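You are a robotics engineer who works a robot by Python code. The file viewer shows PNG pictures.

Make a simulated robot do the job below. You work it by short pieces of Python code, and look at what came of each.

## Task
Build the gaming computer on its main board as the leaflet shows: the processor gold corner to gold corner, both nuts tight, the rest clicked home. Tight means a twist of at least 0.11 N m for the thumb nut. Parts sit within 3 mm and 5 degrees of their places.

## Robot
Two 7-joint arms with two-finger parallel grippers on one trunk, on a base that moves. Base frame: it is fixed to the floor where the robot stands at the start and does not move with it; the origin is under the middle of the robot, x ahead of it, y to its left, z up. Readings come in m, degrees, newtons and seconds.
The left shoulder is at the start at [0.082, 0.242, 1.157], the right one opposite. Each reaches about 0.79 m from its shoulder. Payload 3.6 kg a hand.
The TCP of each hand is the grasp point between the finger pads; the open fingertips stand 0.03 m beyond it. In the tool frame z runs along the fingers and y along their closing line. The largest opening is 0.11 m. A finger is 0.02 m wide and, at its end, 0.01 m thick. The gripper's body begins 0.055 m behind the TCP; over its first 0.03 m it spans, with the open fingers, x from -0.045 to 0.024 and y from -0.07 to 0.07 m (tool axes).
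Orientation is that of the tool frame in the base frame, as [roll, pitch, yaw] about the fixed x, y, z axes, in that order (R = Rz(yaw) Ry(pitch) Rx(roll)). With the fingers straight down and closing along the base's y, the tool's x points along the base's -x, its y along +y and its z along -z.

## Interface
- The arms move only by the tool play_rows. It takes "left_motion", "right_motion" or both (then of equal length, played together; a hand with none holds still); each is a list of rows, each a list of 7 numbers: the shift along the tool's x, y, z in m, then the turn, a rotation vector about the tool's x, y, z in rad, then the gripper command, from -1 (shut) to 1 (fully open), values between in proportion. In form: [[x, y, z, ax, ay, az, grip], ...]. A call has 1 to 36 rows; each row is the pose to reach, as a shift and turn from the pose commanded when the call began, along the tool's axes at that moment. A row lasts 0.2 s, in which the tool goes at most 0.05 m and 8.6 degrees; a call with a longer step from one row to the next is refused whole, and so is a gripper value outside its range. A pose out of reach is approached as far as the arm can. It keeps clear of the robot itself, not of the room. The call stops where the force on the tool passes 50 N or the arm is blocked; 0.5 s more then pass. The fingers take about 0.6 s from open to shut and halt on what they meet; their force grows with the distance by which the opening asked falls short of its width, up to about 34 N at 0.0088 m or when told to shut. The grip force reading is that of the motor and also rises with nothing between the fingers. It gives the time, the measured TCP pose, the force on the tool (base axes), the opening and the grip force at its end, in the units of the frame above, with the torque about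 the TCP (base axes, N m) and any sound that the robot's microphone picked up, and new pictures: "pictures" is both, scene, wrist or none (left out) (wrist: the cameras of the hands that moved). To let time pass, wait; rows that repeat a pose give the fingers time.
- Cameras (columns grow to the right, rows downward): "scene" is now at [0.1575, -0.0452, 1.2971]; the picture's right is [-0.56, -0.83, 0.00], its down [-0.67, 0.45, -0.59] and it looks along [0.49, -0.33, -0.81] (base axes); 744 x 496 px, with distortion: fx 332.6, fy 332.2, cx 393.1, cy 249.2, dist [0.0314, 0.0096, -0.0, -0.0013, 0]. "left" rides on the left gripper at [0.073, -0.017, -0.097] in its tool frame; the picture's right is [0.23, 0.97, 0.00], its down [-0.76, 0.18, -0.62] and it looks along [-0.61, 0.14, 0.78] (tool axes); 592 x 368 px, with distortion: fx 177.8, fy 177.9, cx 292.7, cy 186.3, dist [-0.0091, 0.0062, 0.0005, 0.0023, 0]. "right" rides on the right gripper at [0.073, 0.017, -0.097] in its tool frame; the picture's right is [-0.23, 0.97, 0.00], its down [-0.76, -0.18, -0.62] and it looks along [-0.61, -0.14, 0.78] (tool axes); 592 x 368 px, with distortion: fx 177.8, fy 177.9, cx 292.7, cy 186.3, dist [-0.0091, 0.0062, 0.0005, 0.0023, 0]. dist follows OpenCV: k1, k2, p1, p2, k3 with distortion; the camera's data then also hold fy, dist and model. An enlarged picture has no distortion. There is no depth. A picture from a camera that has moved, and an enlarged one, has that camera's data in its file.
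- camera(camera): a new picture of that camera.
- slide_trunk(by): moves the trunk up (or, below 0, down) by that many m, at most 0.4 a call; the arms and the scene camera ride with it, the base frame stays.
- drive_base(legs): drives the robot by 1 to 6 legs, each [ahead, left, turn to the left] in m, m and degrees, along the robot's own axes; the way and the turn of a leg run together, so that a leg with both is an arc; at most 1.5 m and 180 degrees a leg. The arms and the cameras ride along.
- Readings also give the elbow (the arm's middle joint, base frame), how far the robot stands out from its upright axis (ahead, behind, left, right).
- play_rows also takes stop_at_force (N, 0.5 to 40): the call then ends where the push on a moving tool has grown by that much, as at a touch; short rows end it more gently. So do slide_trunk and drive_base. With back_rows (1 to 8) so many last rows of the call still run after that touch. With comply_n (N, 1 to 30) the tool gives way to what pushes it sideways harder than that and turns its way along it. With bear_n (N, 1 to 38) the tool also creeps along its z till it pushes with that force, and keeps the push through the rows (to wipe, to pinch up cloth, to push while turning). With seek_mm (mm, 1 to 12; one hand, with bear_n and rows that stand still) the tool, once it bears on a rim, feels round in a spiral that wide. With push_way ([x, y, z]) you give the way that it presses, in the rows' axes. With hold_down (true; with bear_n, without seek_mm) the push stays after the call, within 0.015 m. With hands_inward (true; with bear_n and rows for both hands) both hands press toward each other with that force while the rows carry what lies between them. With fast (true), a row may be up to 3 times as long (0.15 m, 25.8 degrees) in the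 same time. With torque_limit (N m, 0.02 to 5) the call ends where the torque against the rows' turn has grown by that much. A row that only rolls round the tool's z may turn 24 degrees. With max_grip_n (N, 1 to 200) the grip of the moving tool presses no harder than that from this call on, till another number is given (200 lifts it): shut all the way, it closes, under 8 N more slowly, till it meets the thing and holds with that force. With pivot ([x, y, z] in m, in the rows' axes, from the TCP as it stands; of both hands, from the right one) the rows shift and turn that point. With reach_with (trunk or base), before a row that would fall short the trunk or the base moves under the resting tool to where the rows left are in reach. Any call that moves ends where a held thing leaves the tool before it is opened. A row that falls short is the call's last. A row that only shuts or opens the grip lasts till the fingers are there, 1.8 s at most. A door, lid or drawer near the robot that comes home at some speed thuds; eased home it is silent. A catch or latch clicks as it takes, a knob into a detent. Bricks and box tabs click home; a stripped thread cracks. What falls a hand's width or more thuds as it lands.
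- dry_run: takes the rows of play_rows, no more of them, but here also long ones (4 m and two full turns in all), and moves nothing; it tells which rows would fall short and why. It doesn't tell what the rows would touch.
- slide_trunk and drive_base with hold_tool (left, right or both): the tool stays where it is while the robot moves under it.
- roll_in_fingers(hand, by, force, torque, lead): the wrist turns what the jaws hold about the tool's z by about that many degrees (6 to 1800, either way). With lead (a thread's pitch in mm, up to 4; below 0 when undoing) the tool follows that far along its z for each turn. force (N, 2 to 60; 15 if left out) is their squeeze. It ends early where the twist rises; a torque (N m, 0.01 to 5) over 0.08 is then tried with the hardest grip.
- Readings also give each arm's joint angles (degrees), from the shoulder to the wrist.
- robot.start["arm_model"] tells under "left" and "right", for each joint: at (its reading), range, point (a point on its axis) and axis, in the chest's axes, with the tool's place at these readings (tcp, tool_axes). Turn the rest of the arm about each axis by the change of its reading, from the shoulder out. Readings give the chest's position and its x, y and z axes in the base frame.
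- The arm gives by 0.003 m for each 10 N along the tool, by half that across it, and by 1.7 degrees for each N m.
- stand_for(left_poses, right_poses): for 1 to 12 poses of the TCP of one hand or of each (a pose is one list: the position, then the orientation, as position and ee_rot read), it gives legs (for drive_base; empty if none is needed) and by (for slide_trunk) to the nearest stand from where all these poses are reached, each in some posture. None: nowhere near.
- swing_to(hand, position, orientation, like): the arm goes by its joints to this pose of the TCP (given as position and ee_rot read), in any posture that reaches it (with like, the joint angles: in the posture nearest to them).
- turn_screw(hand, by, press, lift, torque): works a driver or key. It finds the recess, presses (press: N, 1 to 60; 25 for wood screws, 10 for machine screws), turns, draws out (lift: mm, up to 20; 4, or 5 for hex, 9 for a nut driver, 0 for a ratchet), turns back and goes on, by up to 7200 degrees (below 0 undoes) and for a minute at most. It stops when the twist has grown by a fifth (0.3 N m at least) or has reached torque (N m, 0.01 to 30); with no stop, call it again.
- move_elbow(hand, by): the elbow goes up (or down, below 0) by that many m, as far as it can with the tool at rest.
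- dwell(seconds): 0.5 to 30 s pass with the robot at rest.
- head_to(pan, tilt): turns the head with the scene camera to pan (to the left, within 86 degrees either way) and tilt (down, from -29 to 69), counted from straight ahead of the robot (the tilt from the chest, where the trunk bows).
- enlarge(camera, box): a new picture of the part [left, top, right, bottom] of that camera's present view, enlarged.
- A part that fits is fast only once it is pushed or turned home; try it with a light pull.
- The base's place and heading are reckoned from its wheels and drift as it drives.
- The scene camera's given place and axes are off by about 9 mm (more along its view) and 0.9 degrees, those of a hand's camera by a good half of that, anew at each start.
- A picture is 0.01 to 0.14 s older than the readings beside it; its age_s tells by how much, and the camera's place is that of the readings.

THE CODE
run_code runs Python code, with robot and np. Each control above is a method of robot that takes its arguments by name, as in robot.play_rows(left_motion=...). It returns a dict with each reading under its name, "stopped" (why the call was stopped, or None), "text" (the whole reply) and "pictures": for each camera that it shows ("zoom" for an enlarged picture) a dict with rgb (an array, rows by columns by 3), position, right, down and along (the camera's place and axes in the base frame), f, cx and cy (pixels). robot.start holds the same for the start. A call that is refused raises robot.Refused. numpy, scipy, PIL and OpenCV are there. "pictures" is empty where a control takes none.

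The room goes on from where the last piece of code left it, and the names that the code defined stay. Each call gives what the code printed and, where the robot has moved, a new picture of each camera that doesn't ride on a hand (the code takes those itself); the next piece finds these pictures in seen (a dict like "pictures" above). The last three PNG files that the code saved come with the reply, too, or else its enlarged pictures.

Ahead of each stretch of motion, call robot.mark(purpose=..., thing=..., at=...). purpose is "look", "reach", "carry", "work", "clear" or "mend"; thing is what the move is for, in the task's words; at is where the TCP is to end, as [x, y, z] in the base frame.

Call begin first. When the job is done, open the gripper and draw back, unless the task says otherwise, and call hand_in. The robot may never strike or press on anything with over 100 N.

Request:
begin()

```text
The code runs in /workdir/runs/start0.
time_s: 0.0
left_position: [0.3447, -0.0519, 1.1247]
left_ee_rot: [179.9, 0.0, -180.0]
left_contact_force: [-0.9, 0.7, 0.3]
left_wrist_torque: [-0.02, 0.0, 0.0]
left_gripper_width: 0.1101
left_grip_force: 0.0
left_joint angles: [136.1, 4.3, -95.5, 102.1, 154.7, -97.2, 122.8]
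left_elbow: [0.3352, 0.236, 1.3374]
right_position: [0.2866, -0.3785, 1.1372]
right_ee_rot: [179.9, 0.1, -179.9]
right_contact_force: [0.1, 0.3, -0.3]
right_wrist_torque: [0.0, 0.01, 0.02]
right_gripper_width: 0.1099
right_grip_force: 0.1
right_joint angles: [32.9, 144.6, -15.4, 132.4, 163.3, -83.7, 38.3]
right_elbow: [0.0113, -0.4307, 1.3984]
trunk travel left (down, up): [-0.273, 0.49]
robot x, y, heading: [0.001, 0.0039, -0.1]
stands out: [0.416, 0.27, 0.304, 0.501]
chest position: [0.0626, -0.0006, 1.1634]
chest axes: [[0.9849, 0.0, -0.173], [0.0, 1.0, 0.0002], [0.173, -0.0002, 0.9849]]
head pan, tilt: [-33.9, 54.1]
at 0 s; pictures: scene
```

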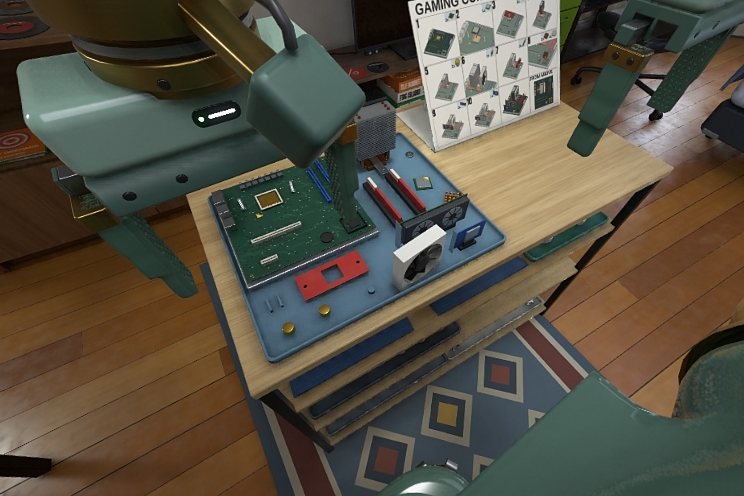

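```python
print(robot.start.keys())
r=robot.enlarge(camera="scene", box=[400,0,570,160])
print(r['text'])
from PIL import Image
print(r['pictures']['zoom']['rgb'].shape)
r2=robot.enlarge(camera="scene", box=[200,90,520,370])
r3=robot.camera(camera="left")
r4=robot.camera(camera="right")
Image.fromarray(r['pictures']['zoom']['rgb']).save('a.png')
Image.fromarray(r2['pictures']['zoom']['rgb']).save('b.png')
Image.fromarray(np.vstack([r3['pictures']['left']['rgb'],r4['pictures']['right']['rgb']])).save('c.png')
```

```text
dict_keys(['stopped', 'text', 'time_s', 'left_position', 'left_ee_rot', 'left_contact_force', 'left_wrist_torque', 'left_gripper_width', 'left_grip_force', 'left_joint angles', 'left_elbow', 'right_position', 'right_ee_rot', 'right_contact_force', 'right_wrist_torque', 'right_gripper_width', 'right_grip_force', 'right_joint angles', 'right_elbow', 'trunk travel left (down, up)', 'robot x, y, heading', 'stands out', 'chest position', 'chest axes', 'head pan, tilt', 'pictures', 'arm_model'])
3.20 times; it has an f, cx and cy of its own
(500, 744, 3)
at 0 s; pictures: a.png, b.png, c.png
```

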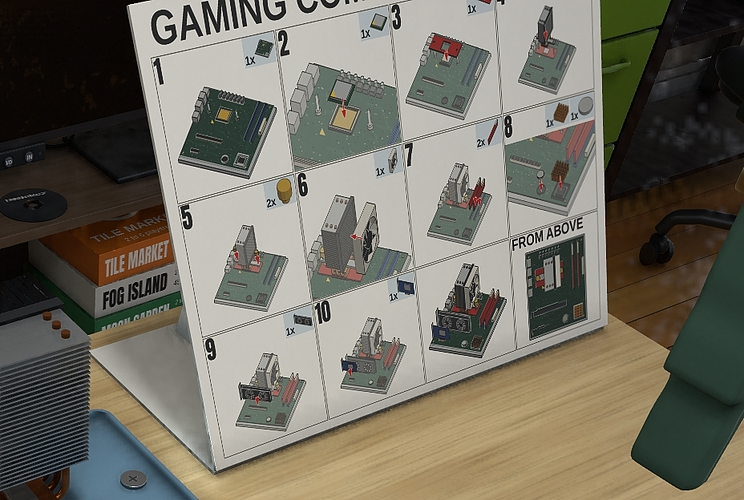

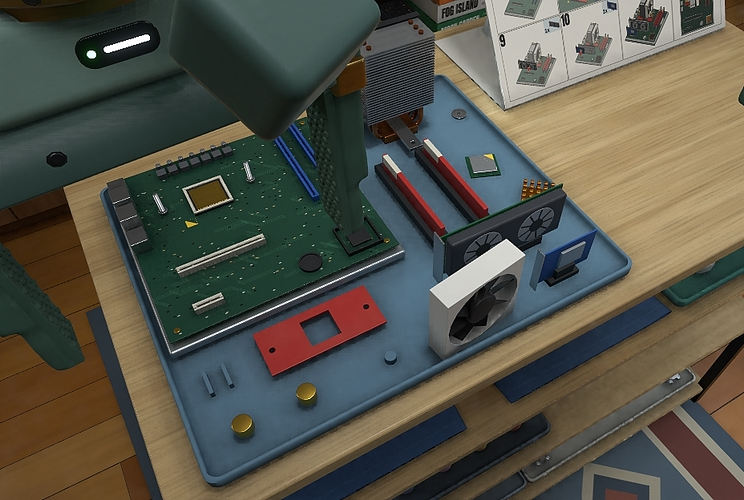

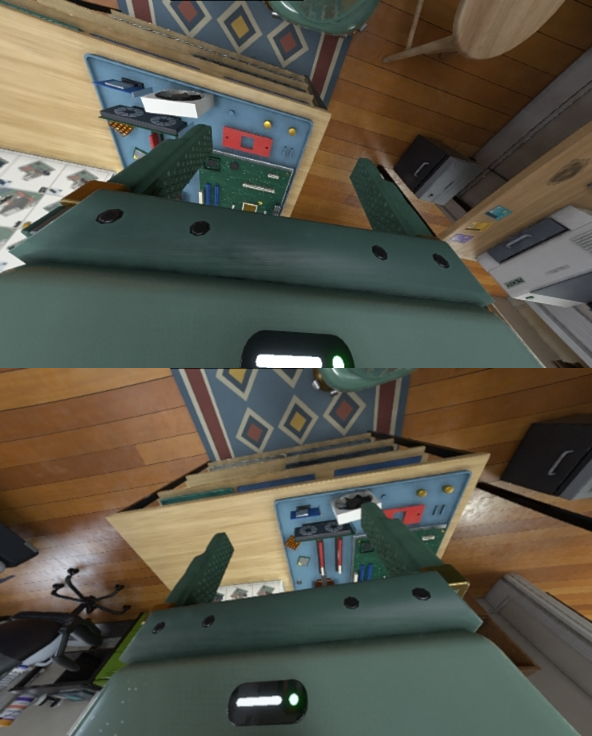

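```python
def zoom(cam, box, name=None, scale=1):
    r=robot.enlarge(camera=cam, box=box)
    p=r['pictures']['zoom']
    if name:
        im=Image.fromarray(p['rgb'])
        if scale!=1: im=im.resize((int(im.width*scale),int(im.height*scale)),Image.LANCZOS)
        im.save(name)
    return p
zoom("scene",[405,0,490,60],'a.png',1.6)
zoom("scene",[475,0,565,62],'b.png',1.6)
zoom("scene",[415,45,505,110],'c.png',1.6)
```

```text
at 0 s; pictures: a.png, b.png, c.png
```

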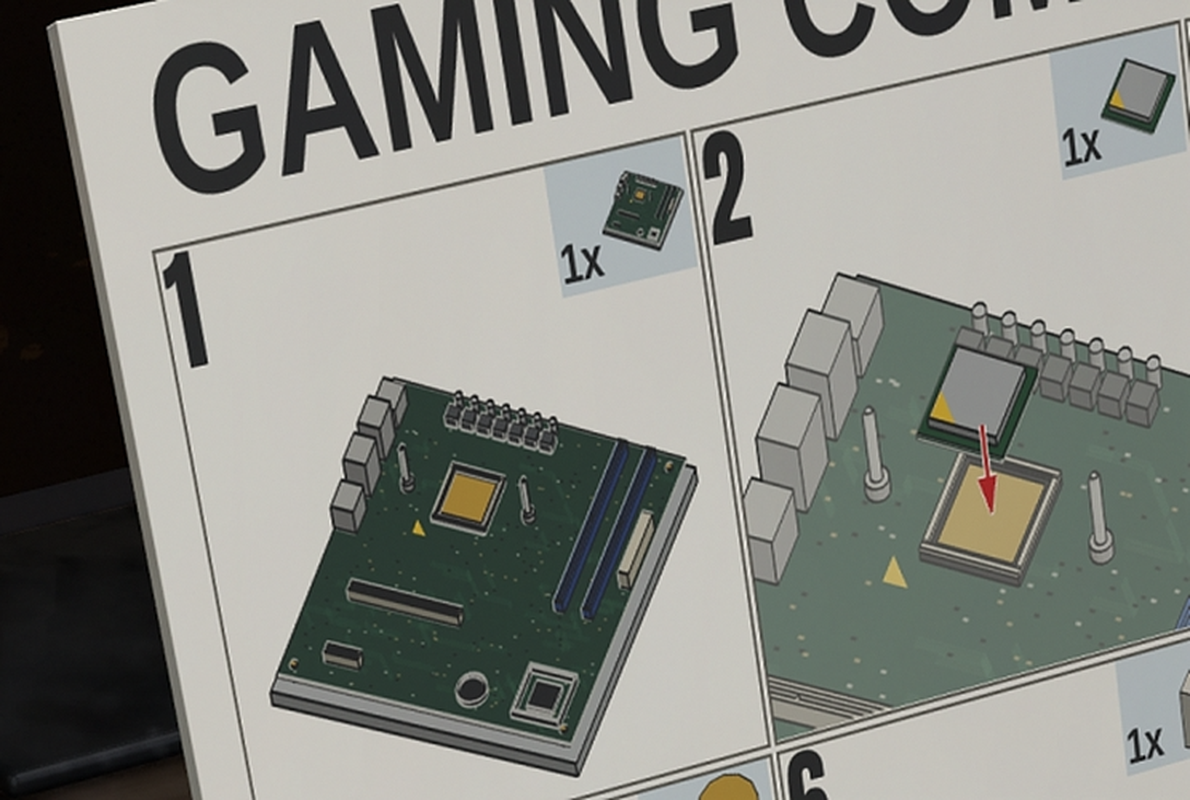

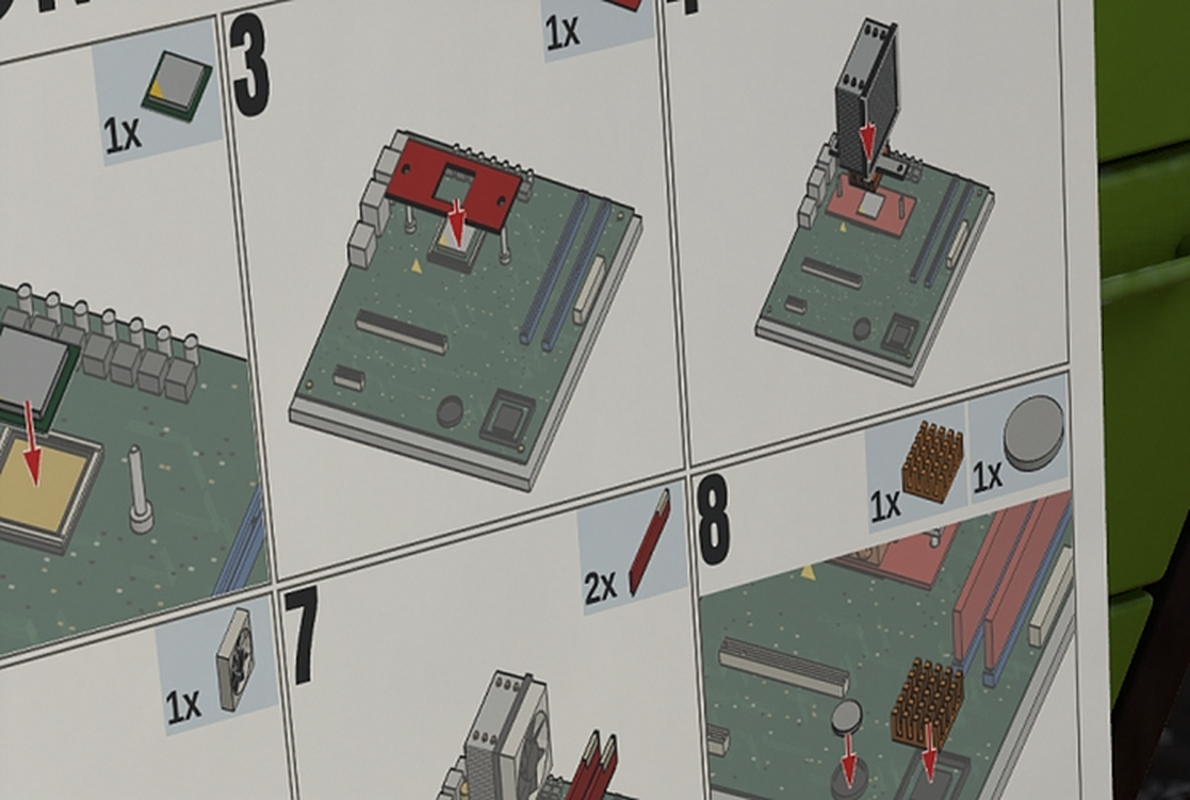

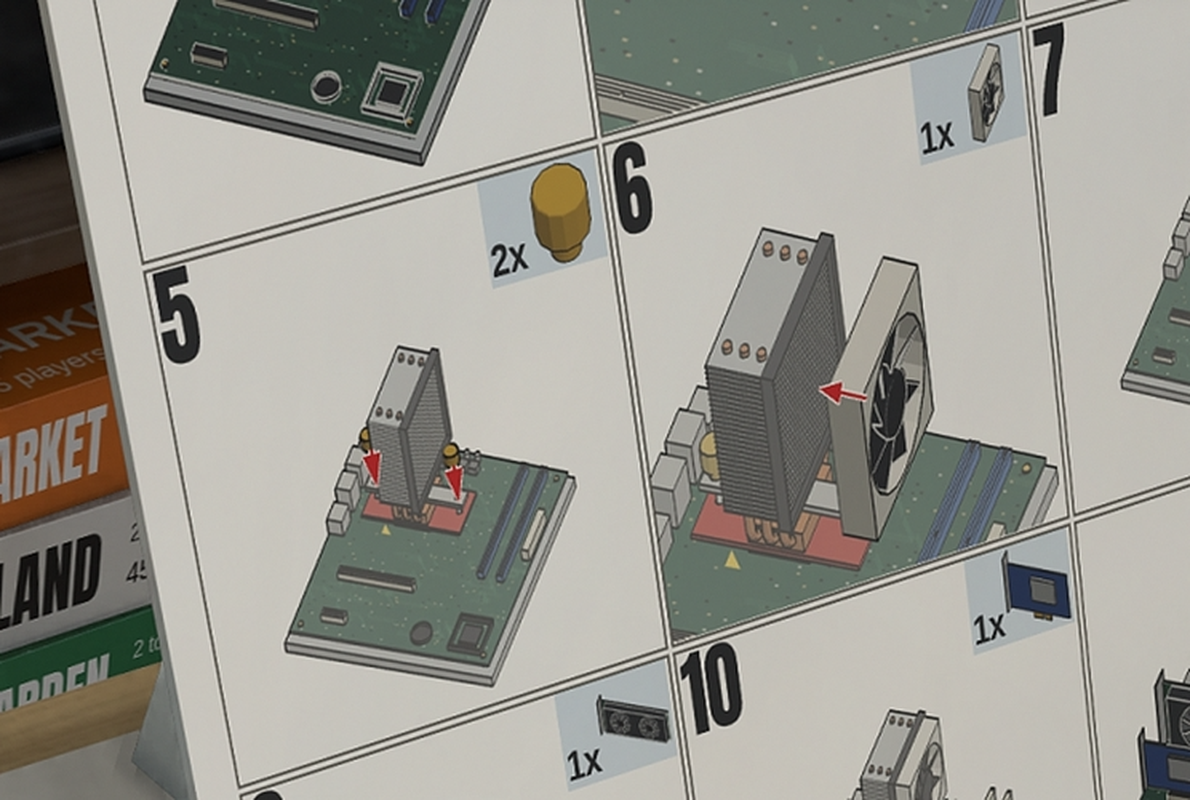

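```python
zoom("scene",[480,25,565,85],'a.png',1.6)
zoom("scene",[425,90,510,150],'b.png',1.6)
zoom("scene",[485,65,570,125],'c.png',1.6)
```

```text
at 0 s; pictures: a.png, b.png, c.png
```

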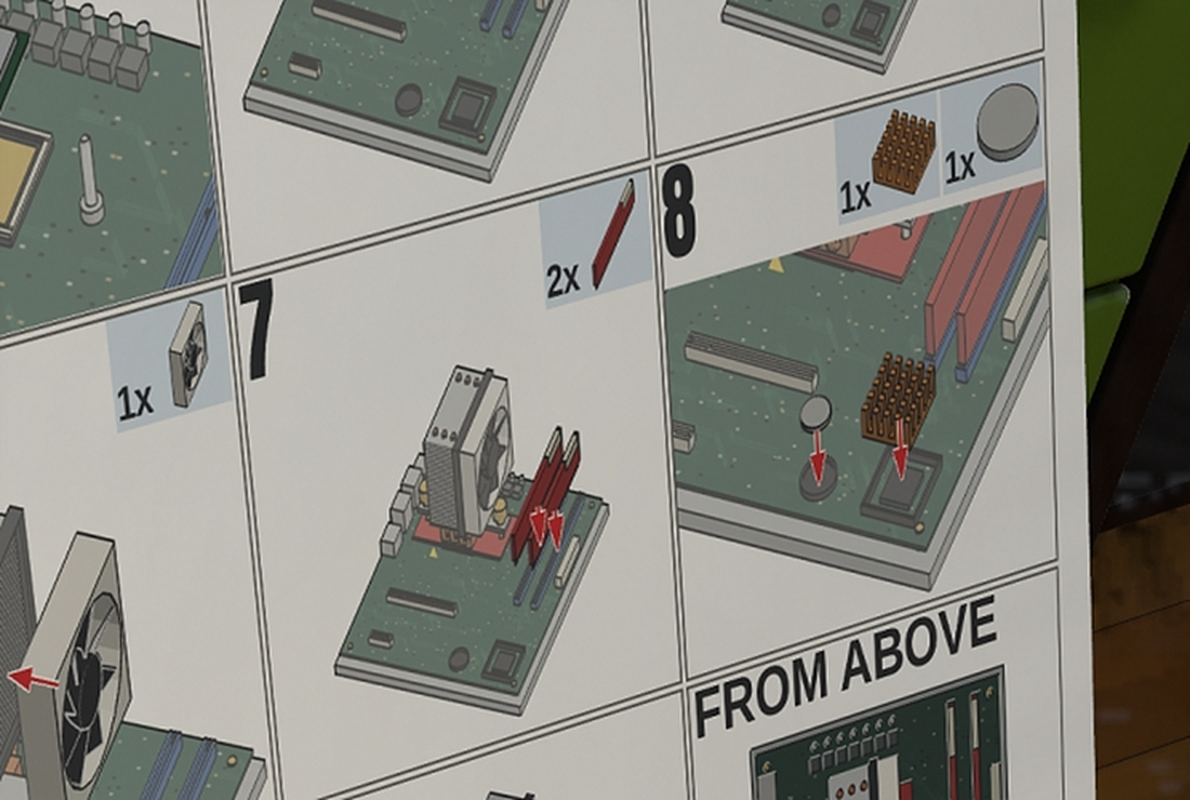

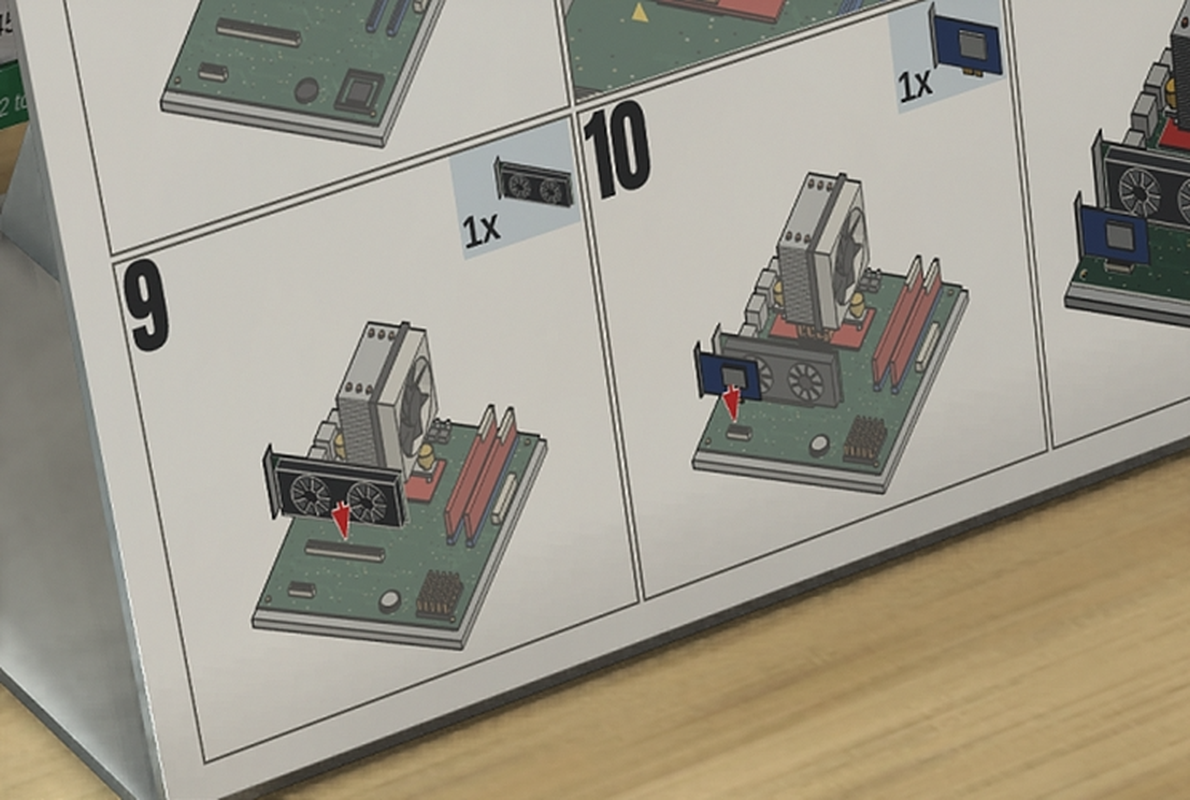

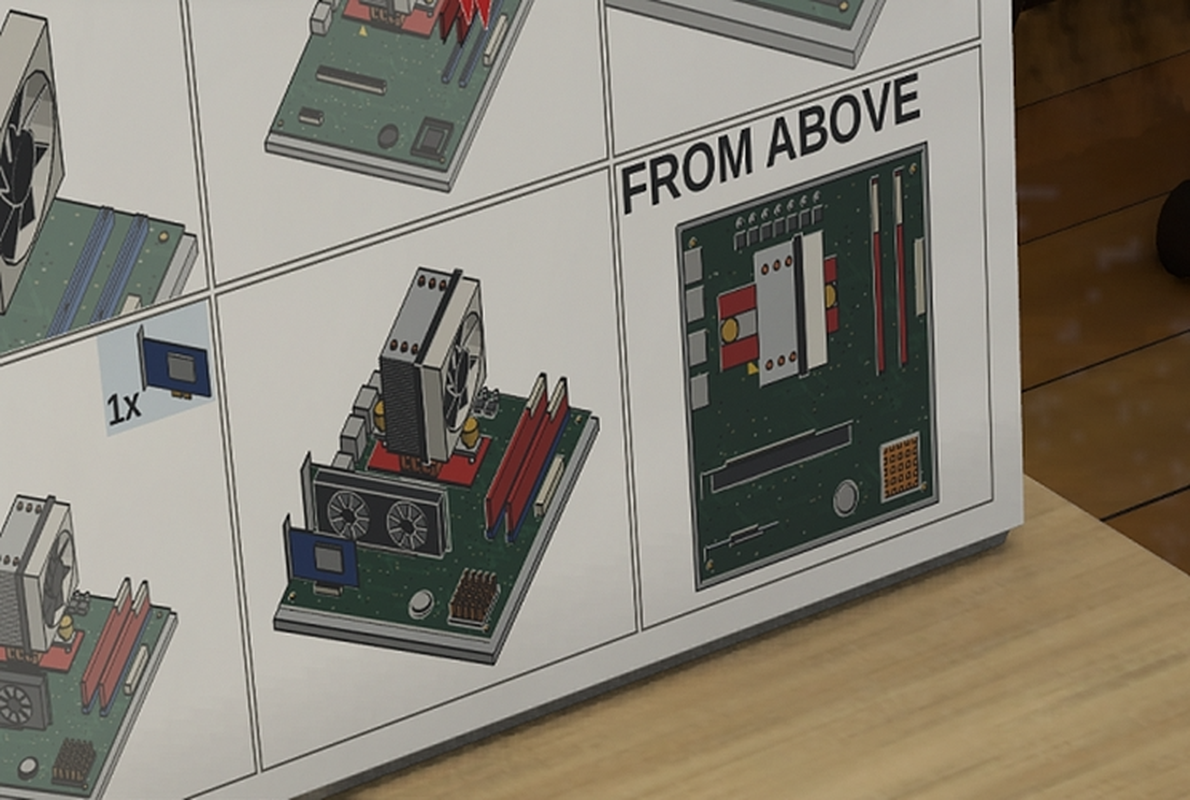

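```python
zoom("scene",[340,95,464,178],'a.png',1.6)
zoom("scene",[350,150,474,233],'b.png',1.6)
zoom("scene",[380,190,504,295],'c.png',1.6)
```

```text
at 0 s; pictures: a.png, b.png, c.png
```

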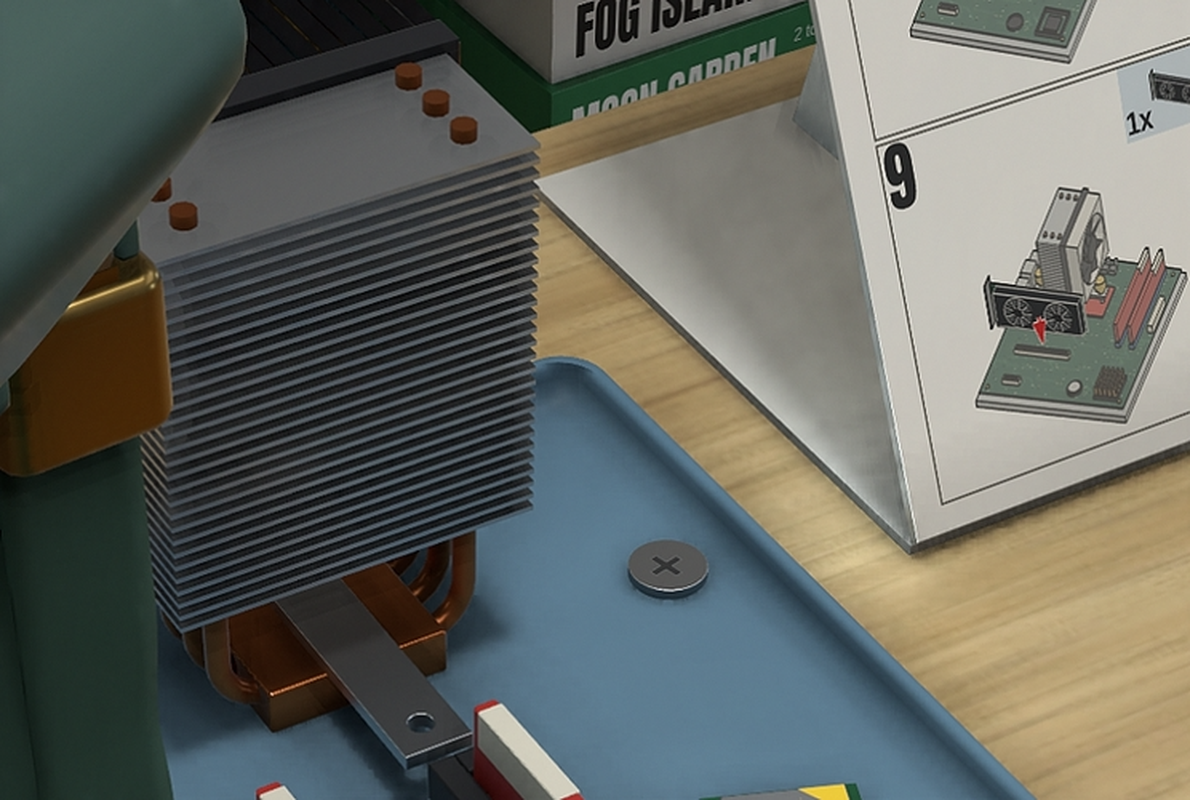

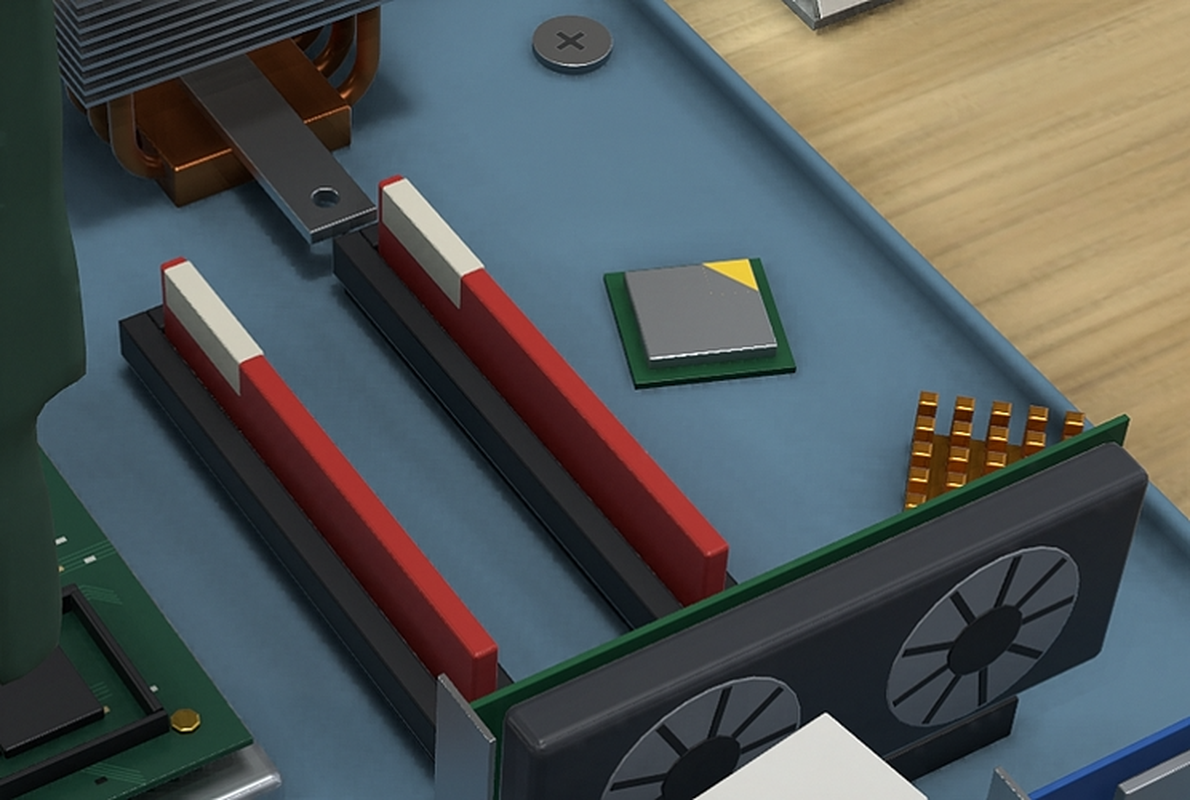

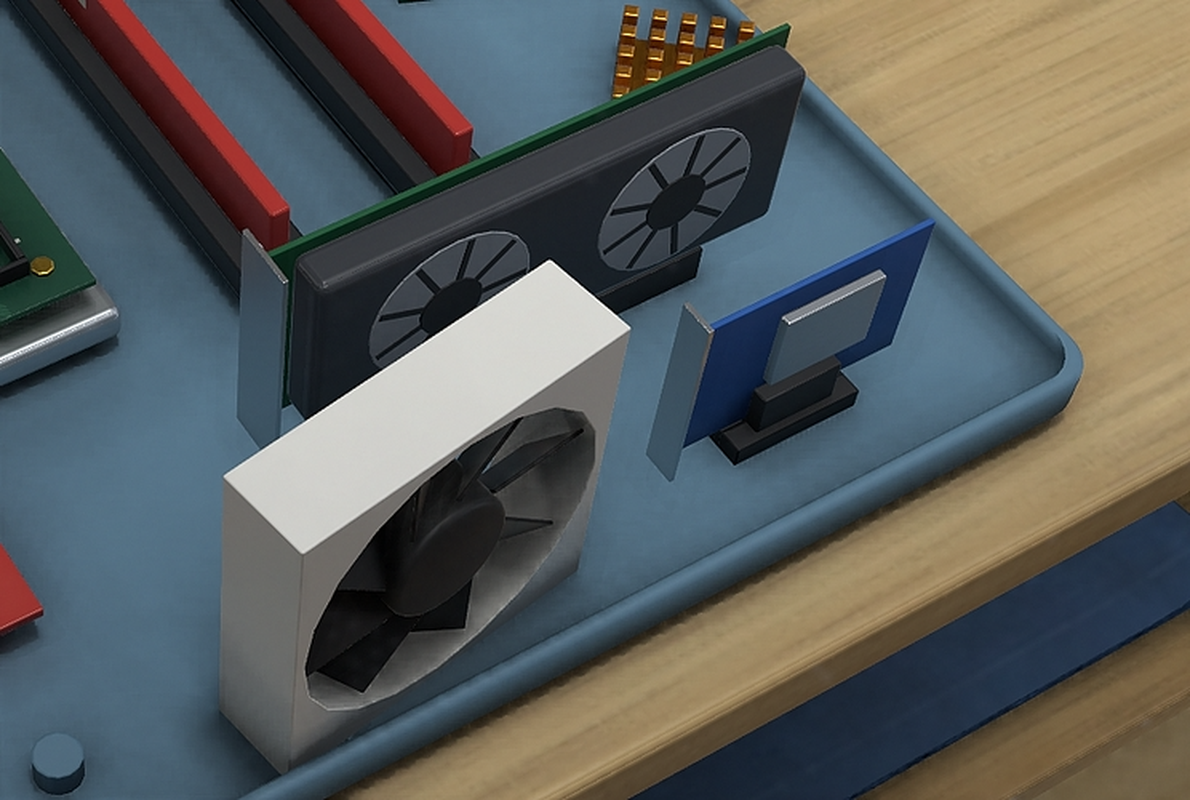

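```python
zoom("scene",[205,155,335,242],'a.png',1.6)
zoom("scene",[235,200,385,300],'b.png',1.6)
zoom("scene",[250,245,400,345],'c.png',1.6)
print(robot.start['arm_model'])
print({k:v for k,v in robot.start['pictures']['scene'].items() if k!='rgb'})
```

```text
{'left': {'at': [136.11, 4.26, -95.53, 102.1, 154.68, -97.17, 122.77], 'range': [[-66.0, 170.0], [-23.0, 147.0], [-147.0, 147.0], [2.0, 144.0], [-164.0, 164.0], [-164.0, 164.0], [-172.0, 172.0]], 'point': [[0.0202, 0.1739, -0.0038], [0.0202, 0.2419, -0.0038], [0.0849, 0.2489, 0.0635], [0.2393, 0.2362, 0.2201], [0.2573, 0.1413, 0.2255], [0.252, -0.0518, 0.1934], [0.2615, -0.0518, 0.1393]], 'axis': [[0.0, -1.0, 0.0002], [-0.721, 0.0001, 0.693], [-0.6911, -0.0744, -0.719], [0.7127, 0.0959, -0.6949], [0.0269, 0.9862, 0.1636], [-0.804, 0.4683, 0.3664], [-0.1732, 0.0, 0.9849]], 'slides': [False, False, False, False, False, False, False], 'tcp': [0.2849, -0.0518, 0.0063], 'tool_axes': [[-0.9849, -0.0006, -0.1732], [-0.0006, 1.0, -0.0001], [0.1732, 0.0, -0.9849]]}, 'right': {'at': [32.92, 144.6, -15.36, 132.36, 163.29, -83.74, 38.26], 'range': [[-66.0, 170.0], [-23.0, 147.0], [-147.0, 147.0], [2.0, 144.0], [-164.0, 164.0], [-164.0, 164.0], [-172.0, 172.0]], 'point': [[0.0202, -0.1735, -0.0037], [0.0202, -0.2415, -0.0037], [-0.0213, -0.2957, 0.0603], [-0.0921, -0.4285, 0.2213], [0.0042, -0.424, 0.2283], [0.1919, -0.3788, 0.1953], [0.2014, -0.3788, 0.1411]], 'axis': [[0.0, -1.0, 0.0002], [-0.8392, -0.0001, -0.5438], [-0.4433, -0.5792, 0.6841], [-0.0814, 0.7861, 0.6127], [0.9583, 0.2307, -0.1686], [0.615, -0.6794, -0.4002], [0.173, 0.0006, -0.9849]], 'slides': [False, False, False, False, False, False, False], 'tcp': [0.2247, -0.3787, 0.0081], 'tool_axes': [[-0.9849, -0.0004, -0.173], [-0.0005, 1.0, 0.0005], [0.173, 0.0006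, -0.9849]]}}
{'position': array([ 0.1575, -0.0452,  1.2971]), 'right': array([-5.579e-01, -8.299e-01,  1.000e-04]), 'down': array([-0.6721,  0.4518, -0.5867]), 'along': array([ 0.4868, -0.3274, -0.8098]), 'f': 332.6, 'cx': 393.1, 'cy': 249.2, 'fy': 332.2, 'dist': array([ 0.0314,  0.0096, -0.    , -0.0013,  0.    ]), 'model': 'radial', 'age_s': 0.052}
at 0 s; pictures: a.png, b.png, c.png
```

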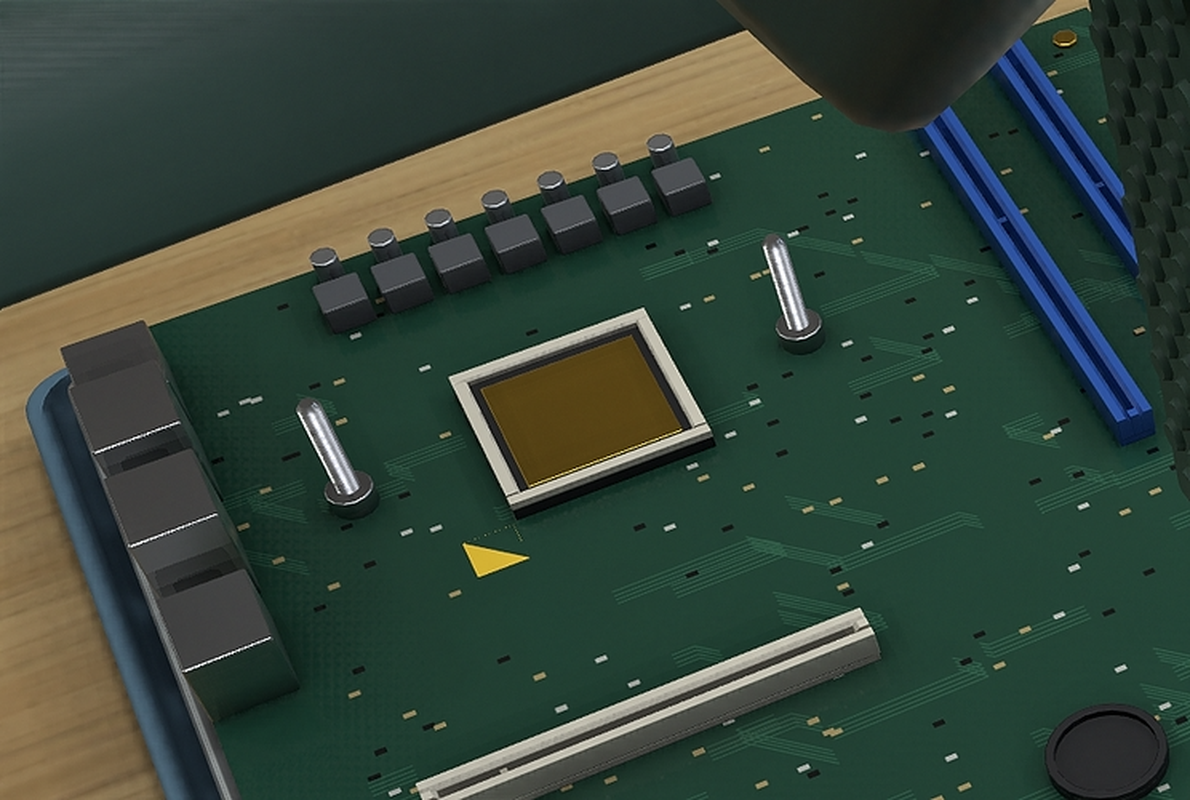

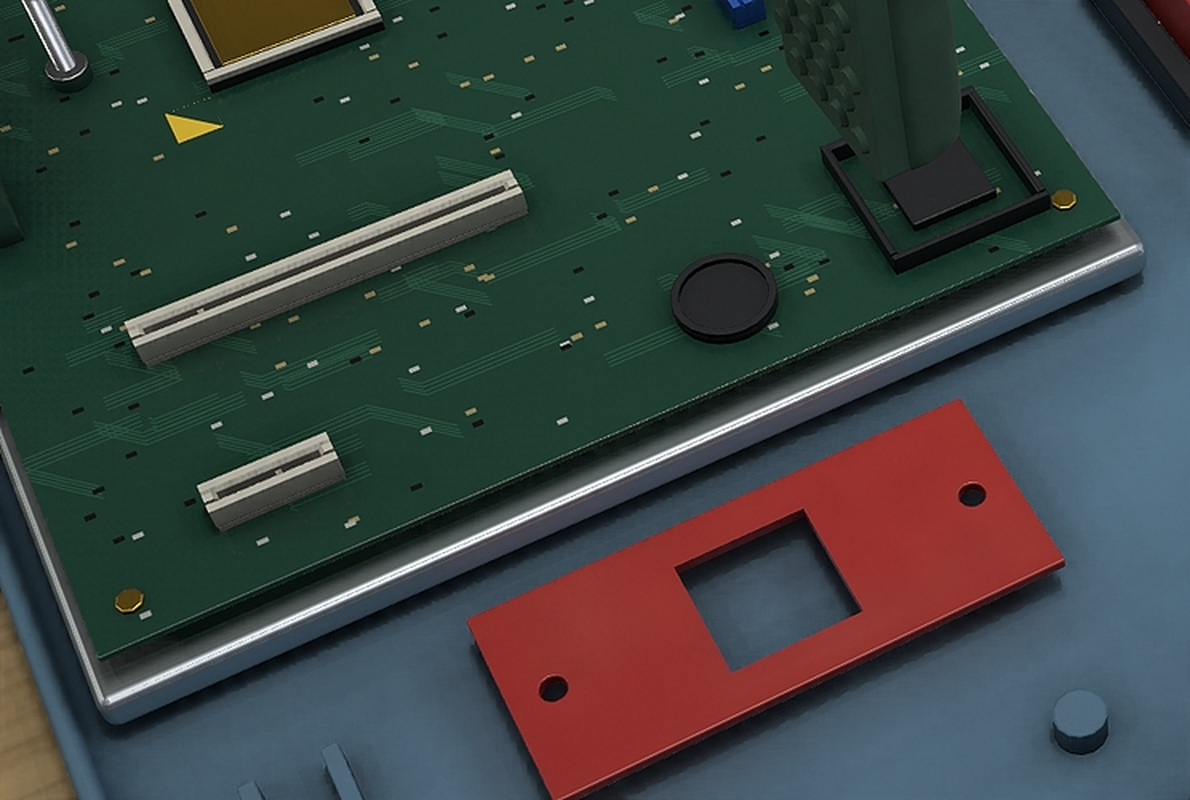

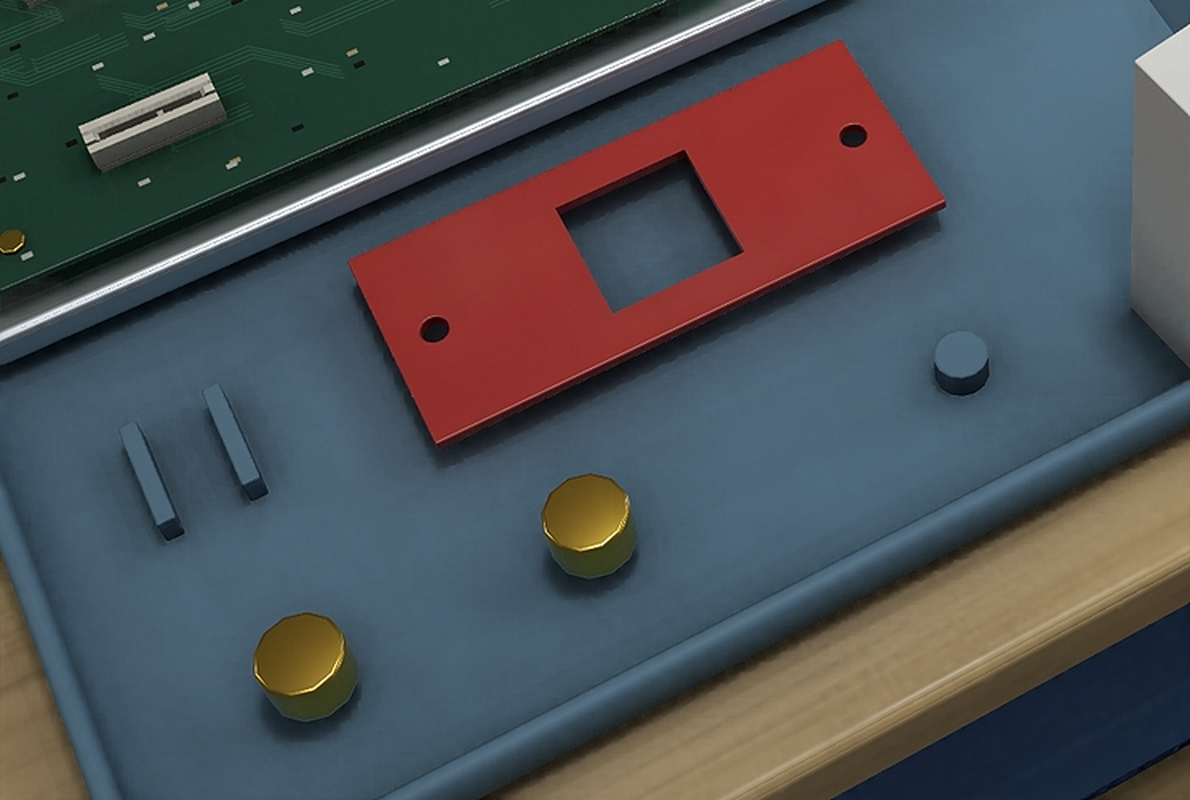

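```python
import cv2, pickle, time
from scipy.spatial.transform import Rotation as Rot
DB={}
LAST=dict(robot.start)
def snap(cam, box, key=None, name=None, scale=1.6):
    p=zoom(cam,box,name,scale)
    p['cam']=cam; p['state']={k:v for k,v in LAST.items() if k not in('pictures','arm_model','text')}
    if key: DB[key]=p
    return p
p=snap('left',[140,80,320,200],'L0a','a.png')
print({k:v for k,v in p.items() if k not in('rgb','state')}, p['rgb'].shape)
p=snap('right',[270,100,470,235],'R0a','b.png')
print({k:v for k,v in p.items() if k not in('rgb','state')}, p['rgb'].shape)
p=snap('scene',[200,130,520,370],'S0a','c.png')
print({k:v for k,v in p.items() if k not in('rgb','state')}, p['rgb'].shape)
```

```text
{'position': array([ 0.2727, -0.0694,  1.2225]), 'right': array([-0.2272,  0.9738,  0.0012]), 'down': array([0.7621, 0.1771, 0.6227]), 'along': array([ 0.6063,  0.1424, -0.7824]), 'f': 549.6, 'cx': 492.1, 'cy': 330.8, 'age_s': 0.021, 'cam': 'left'} (373, 592, 3)
{'position': array([ 0.213 , -0.3625,  1.2327]), 'right': array([0.2267, 0.9739, 0.0024]), 'down': array([ 0.761 , -0.1786,  0.6236]), 'along': array([ 0.6078, -0.1395, -0.7817]), 'f': 490.7, 'cx': 83.9, 'cy': 238.6, 'age_s': 0.034, 'cam': 'right'} (373, 592, 3)
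{'position': array([ 0.1575, -0.0452,  1.2971]), 'right': array([-5.579e-01, -8.299e-01,  1.000e-04]), 'down': array([-0.6721,  0.4518, -0.5867]), 'along': array([ 0.4868, -0.3274, -0.8098]), 'f': 695.8, 'cx': 438.9, 'cy': 248.4, 'age_s': 0.052, 'cam': 'scene'} (500, 744, 3)
at 0 s; pictures: a.png, b.png, c.png
```

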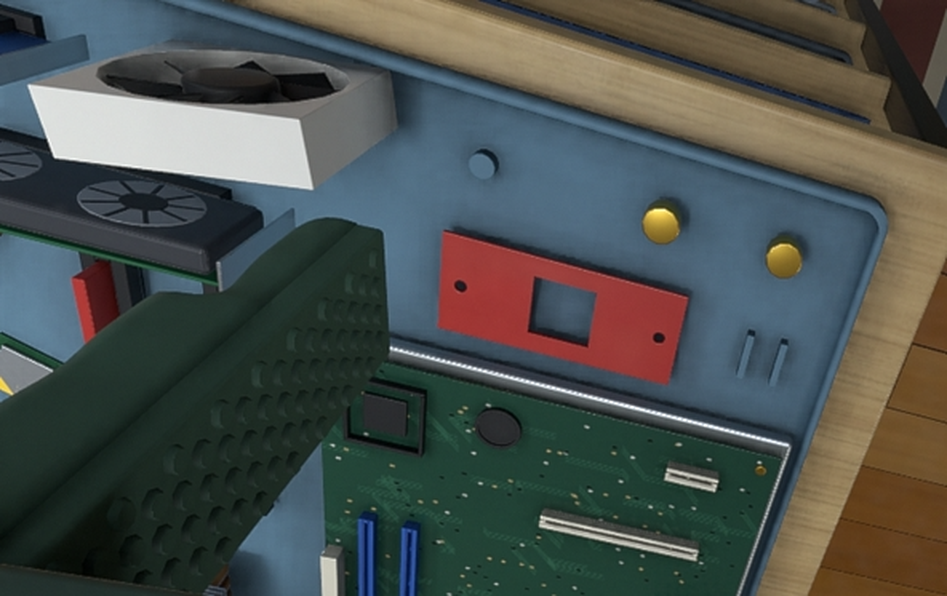

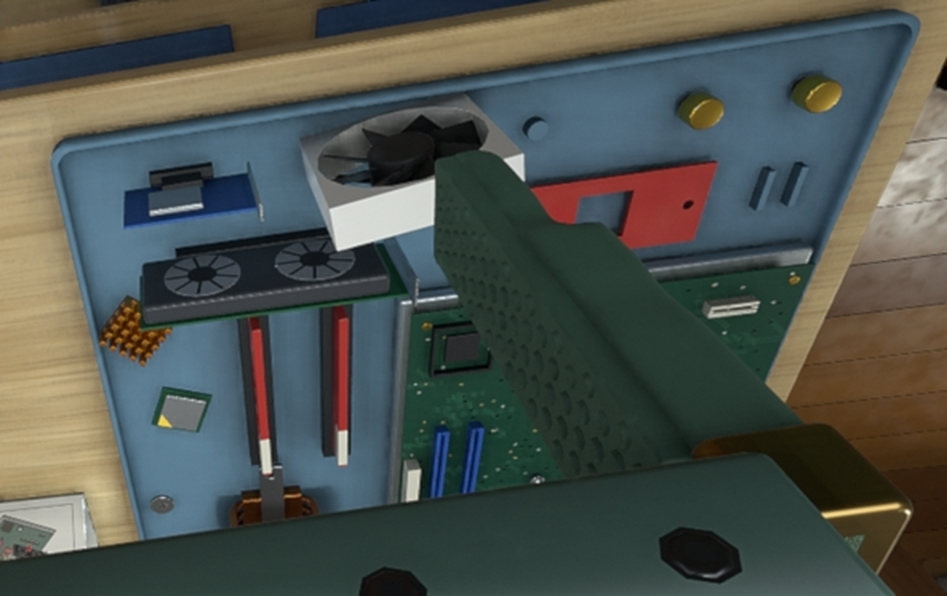

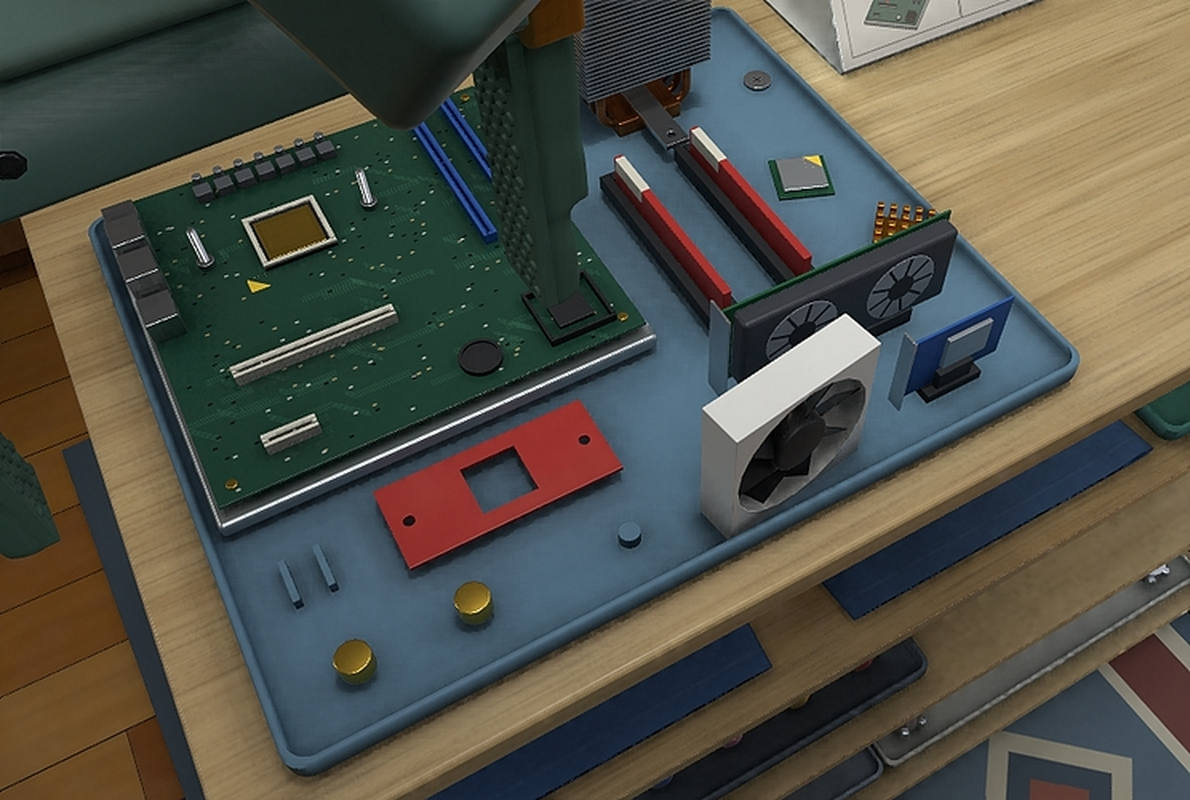

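```python
SZ={'scene':(744,496),'left':(592,368),'right':(592,368)}
F0={'scene':332.6,'left':177.8,'right':177.8}
def mosaic(cam, box, key, Z=6.0):
    W,H=SZ[cam]; tw,th=W/Z,H/Z
    nx=max(1,int(np.ceil((box[2]-box[0]-4)/(tw-4)))); ny=max(1,int(np.ceil((box[3]-box[1]-4)/(th-4))))
    xs=np.linspace(box[0],max(box[0],box[2]-tw),nx); ys=np.linspace(box[1],max(box[1],box[3]-th),ny)
    tiles=[]
    for y in ys:
        for x in xs:
            x=min(max(0,x),W-tw); y=min(max(0,y),H-th)
            tiles.append(robot.enlarge(camera=cam,box=[int(round(x)),int(round(y)),int(round(x+tw)),int(round(y+th))])['pictures']['zoom'])
    f=F0[cam]*Z
    ext=np.array([[(-t['cx'])/t['f'],(-t['cy'])/t['f'],(t['rgb'].shape[1]-t['cx'])/t['f'],(t['rgb'].shape[0]-t['cy'])/t['f']] for t in tiles])
    x0,y0=ext[:,0].min(),ext[:,1].min(); x1,y1=ext[:,2].max(),ext[:,3].max()
    cx,cy=-round(x0*f),-round(y0*f); w,h=int((x1-x0)*f),int((y1-y0)*f)
    acc=np.zeros((h,w,3),np.float32); wt=np.zeros((h,w),np.float32)
    for t in tiles:
        s=f/t['f']
        # pixel-centre convention handled through cx,cy as given
        M=np.array([[s,0,cx-s*t['cx']],[0,s,cy-s*t['cy']]])
        hh,ww=t['rgb'].shape[:2]
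        m=np.minimum(np.minimum(np.arange(ww)+1,ww-np.arange(ww))[None,:],np.minimum(np.arange(hh)+1,hh-np.arange(hh))[:,None]).astype(np.float32)
        m=np.minimum(m,20)**2
        a=cv2.warpAffine(t['rgb'].astype(np.float32),M,(w,h),flags=cv2.INTER_CUBIC,borderMode=cv2.BORDER_REPLICATE)
        mm=cv2.warpAffine(m,M,(w,h),flags=cv2.INTER_LINEAR)
        acc+=a*mm[...,None]; wt+=mm
    rgb=np.clip(acc/np.maximum(wt,1e-6)[...,None],0,255).astype(np.uint8)
    t=tiles[0]
    p=dict(rgb=rgb,f=f,cx=float(cx),cy=float(cy),position=np.array(t['position']),right=np.array(t['right']),down=np.array(t['down']),along=np.array(t['along']),cam=cam,key=key,
           state={k:v for k,v in LAST.items() if k not in('pictures','arm_model','text')})
    DB[key]=p
    return p
t0=time.time()
p=mosaic('scene',[185,85,520,375],'S0'); print(p['rgb'].shape,time.time()-t0)
p=mosaic('left',[80,50,335,220],'L0'); print(p['rgb'].shape,time.time()-t0)
p=mosaic('right',[265,95,480,230],'R0'); print(p['rgb'].shape,time.time()-t0)
from PIL import ImageDraw, ImageFont
def view(key, box=None, name='a.png', W=1200, marks=None, gamma=1.0, grid=True, lines=None):
    p=DB[key] if isinstance(key,str) else key
    im=p['rgb']; h,w=im.shape[:2]
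    if box is None: box=[0,0,w,h]
    s=min(W/(box[2]-box[0]), 1000/(box[3]-box[1]))
    M=np.array([[s,0,-s*box[0]],[0,s,-s*box[1]]],float)
    size=(int((box[2]-box[0])*s),int((box[3]-box[1])*s))
    src=im if s>=0.8 else cv2.GaussianBlur(im,(0,0),0.4/s)
    out=cv2.warpAffine(src,M,size,flags=cv2.INTER_CUBIC)
    if gamma!=1: out=(255*(out/255.)**gamma).astype(np.uint8)
    if lines:
        for L,c in lines:
            q=((np.array(L)-box[:2])*s*16).astype(np.int32)
            cv2.polylines(out,[q],False,c,1,cv2.LINE_AA,4)
    I=Image.fromarray(out); d=ImageDraw.Draw(I)
    if grid:
        span=box[2]-box[0]; st=[x for x in (5,10,20,50,100,200,500) if x*s>=55][0]
        for x in range(int(np.ceil(box[0]/st))*st,int(box[2]),st):
            X=(x-box[0])*s; d.line([X,0,X,8],fill=(255,255,0)); d.text((X+2,8),str(x),fill=(255,255,0))
        for y in range(int(np.ceil(box[1]/st))*st,int(box[3]),st):
            Y=(y-box[1])*s; d.line([0,Y,8,Y],fill=(255,255,0)); d.text((10,Y-5),str(y),fill=(255,255,0))
    if marks:
        for k,(u,v) in (marks.items() if isinstance(marks,dict) else enumerate(marks)):
            X,Y=(u-box[0])*s,(v-box[1])*s
            d.line([X-6,Y,X-2,Y],fill=(255,0,255)); d.line([X+2,Y,X+6,Y],fill=(255,0,255)); d.line([X,Y-6,X,Y-2],fill=(255,0,255)); d.line([X,Y+2,X,Y+6],fill=(255,0,255)); d.text((X+6,Y+3),str(k),fill=(255,0,255))
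    I.save(name)
    print(name,'box',box,'scale %.4f'%s)
view('S0',name='a.png');view('L0',name='b.png');view('R0',name='c.png')
```

```text
(1733, 1994, 3) 8.455440998077393
(1035, 1540, 3) 12.202884435653687
(819, 1285, 3) 15.86141586303711
a.png box [0, 0, 1994, 1733] scale 0.5770
b.png box [0, 0, 1540, 1035] scale 0.7792
c.png box [0, 0, 1285, 819] scale 0.9339
at 0 s; pictures: a.png, b.png, c.png
```

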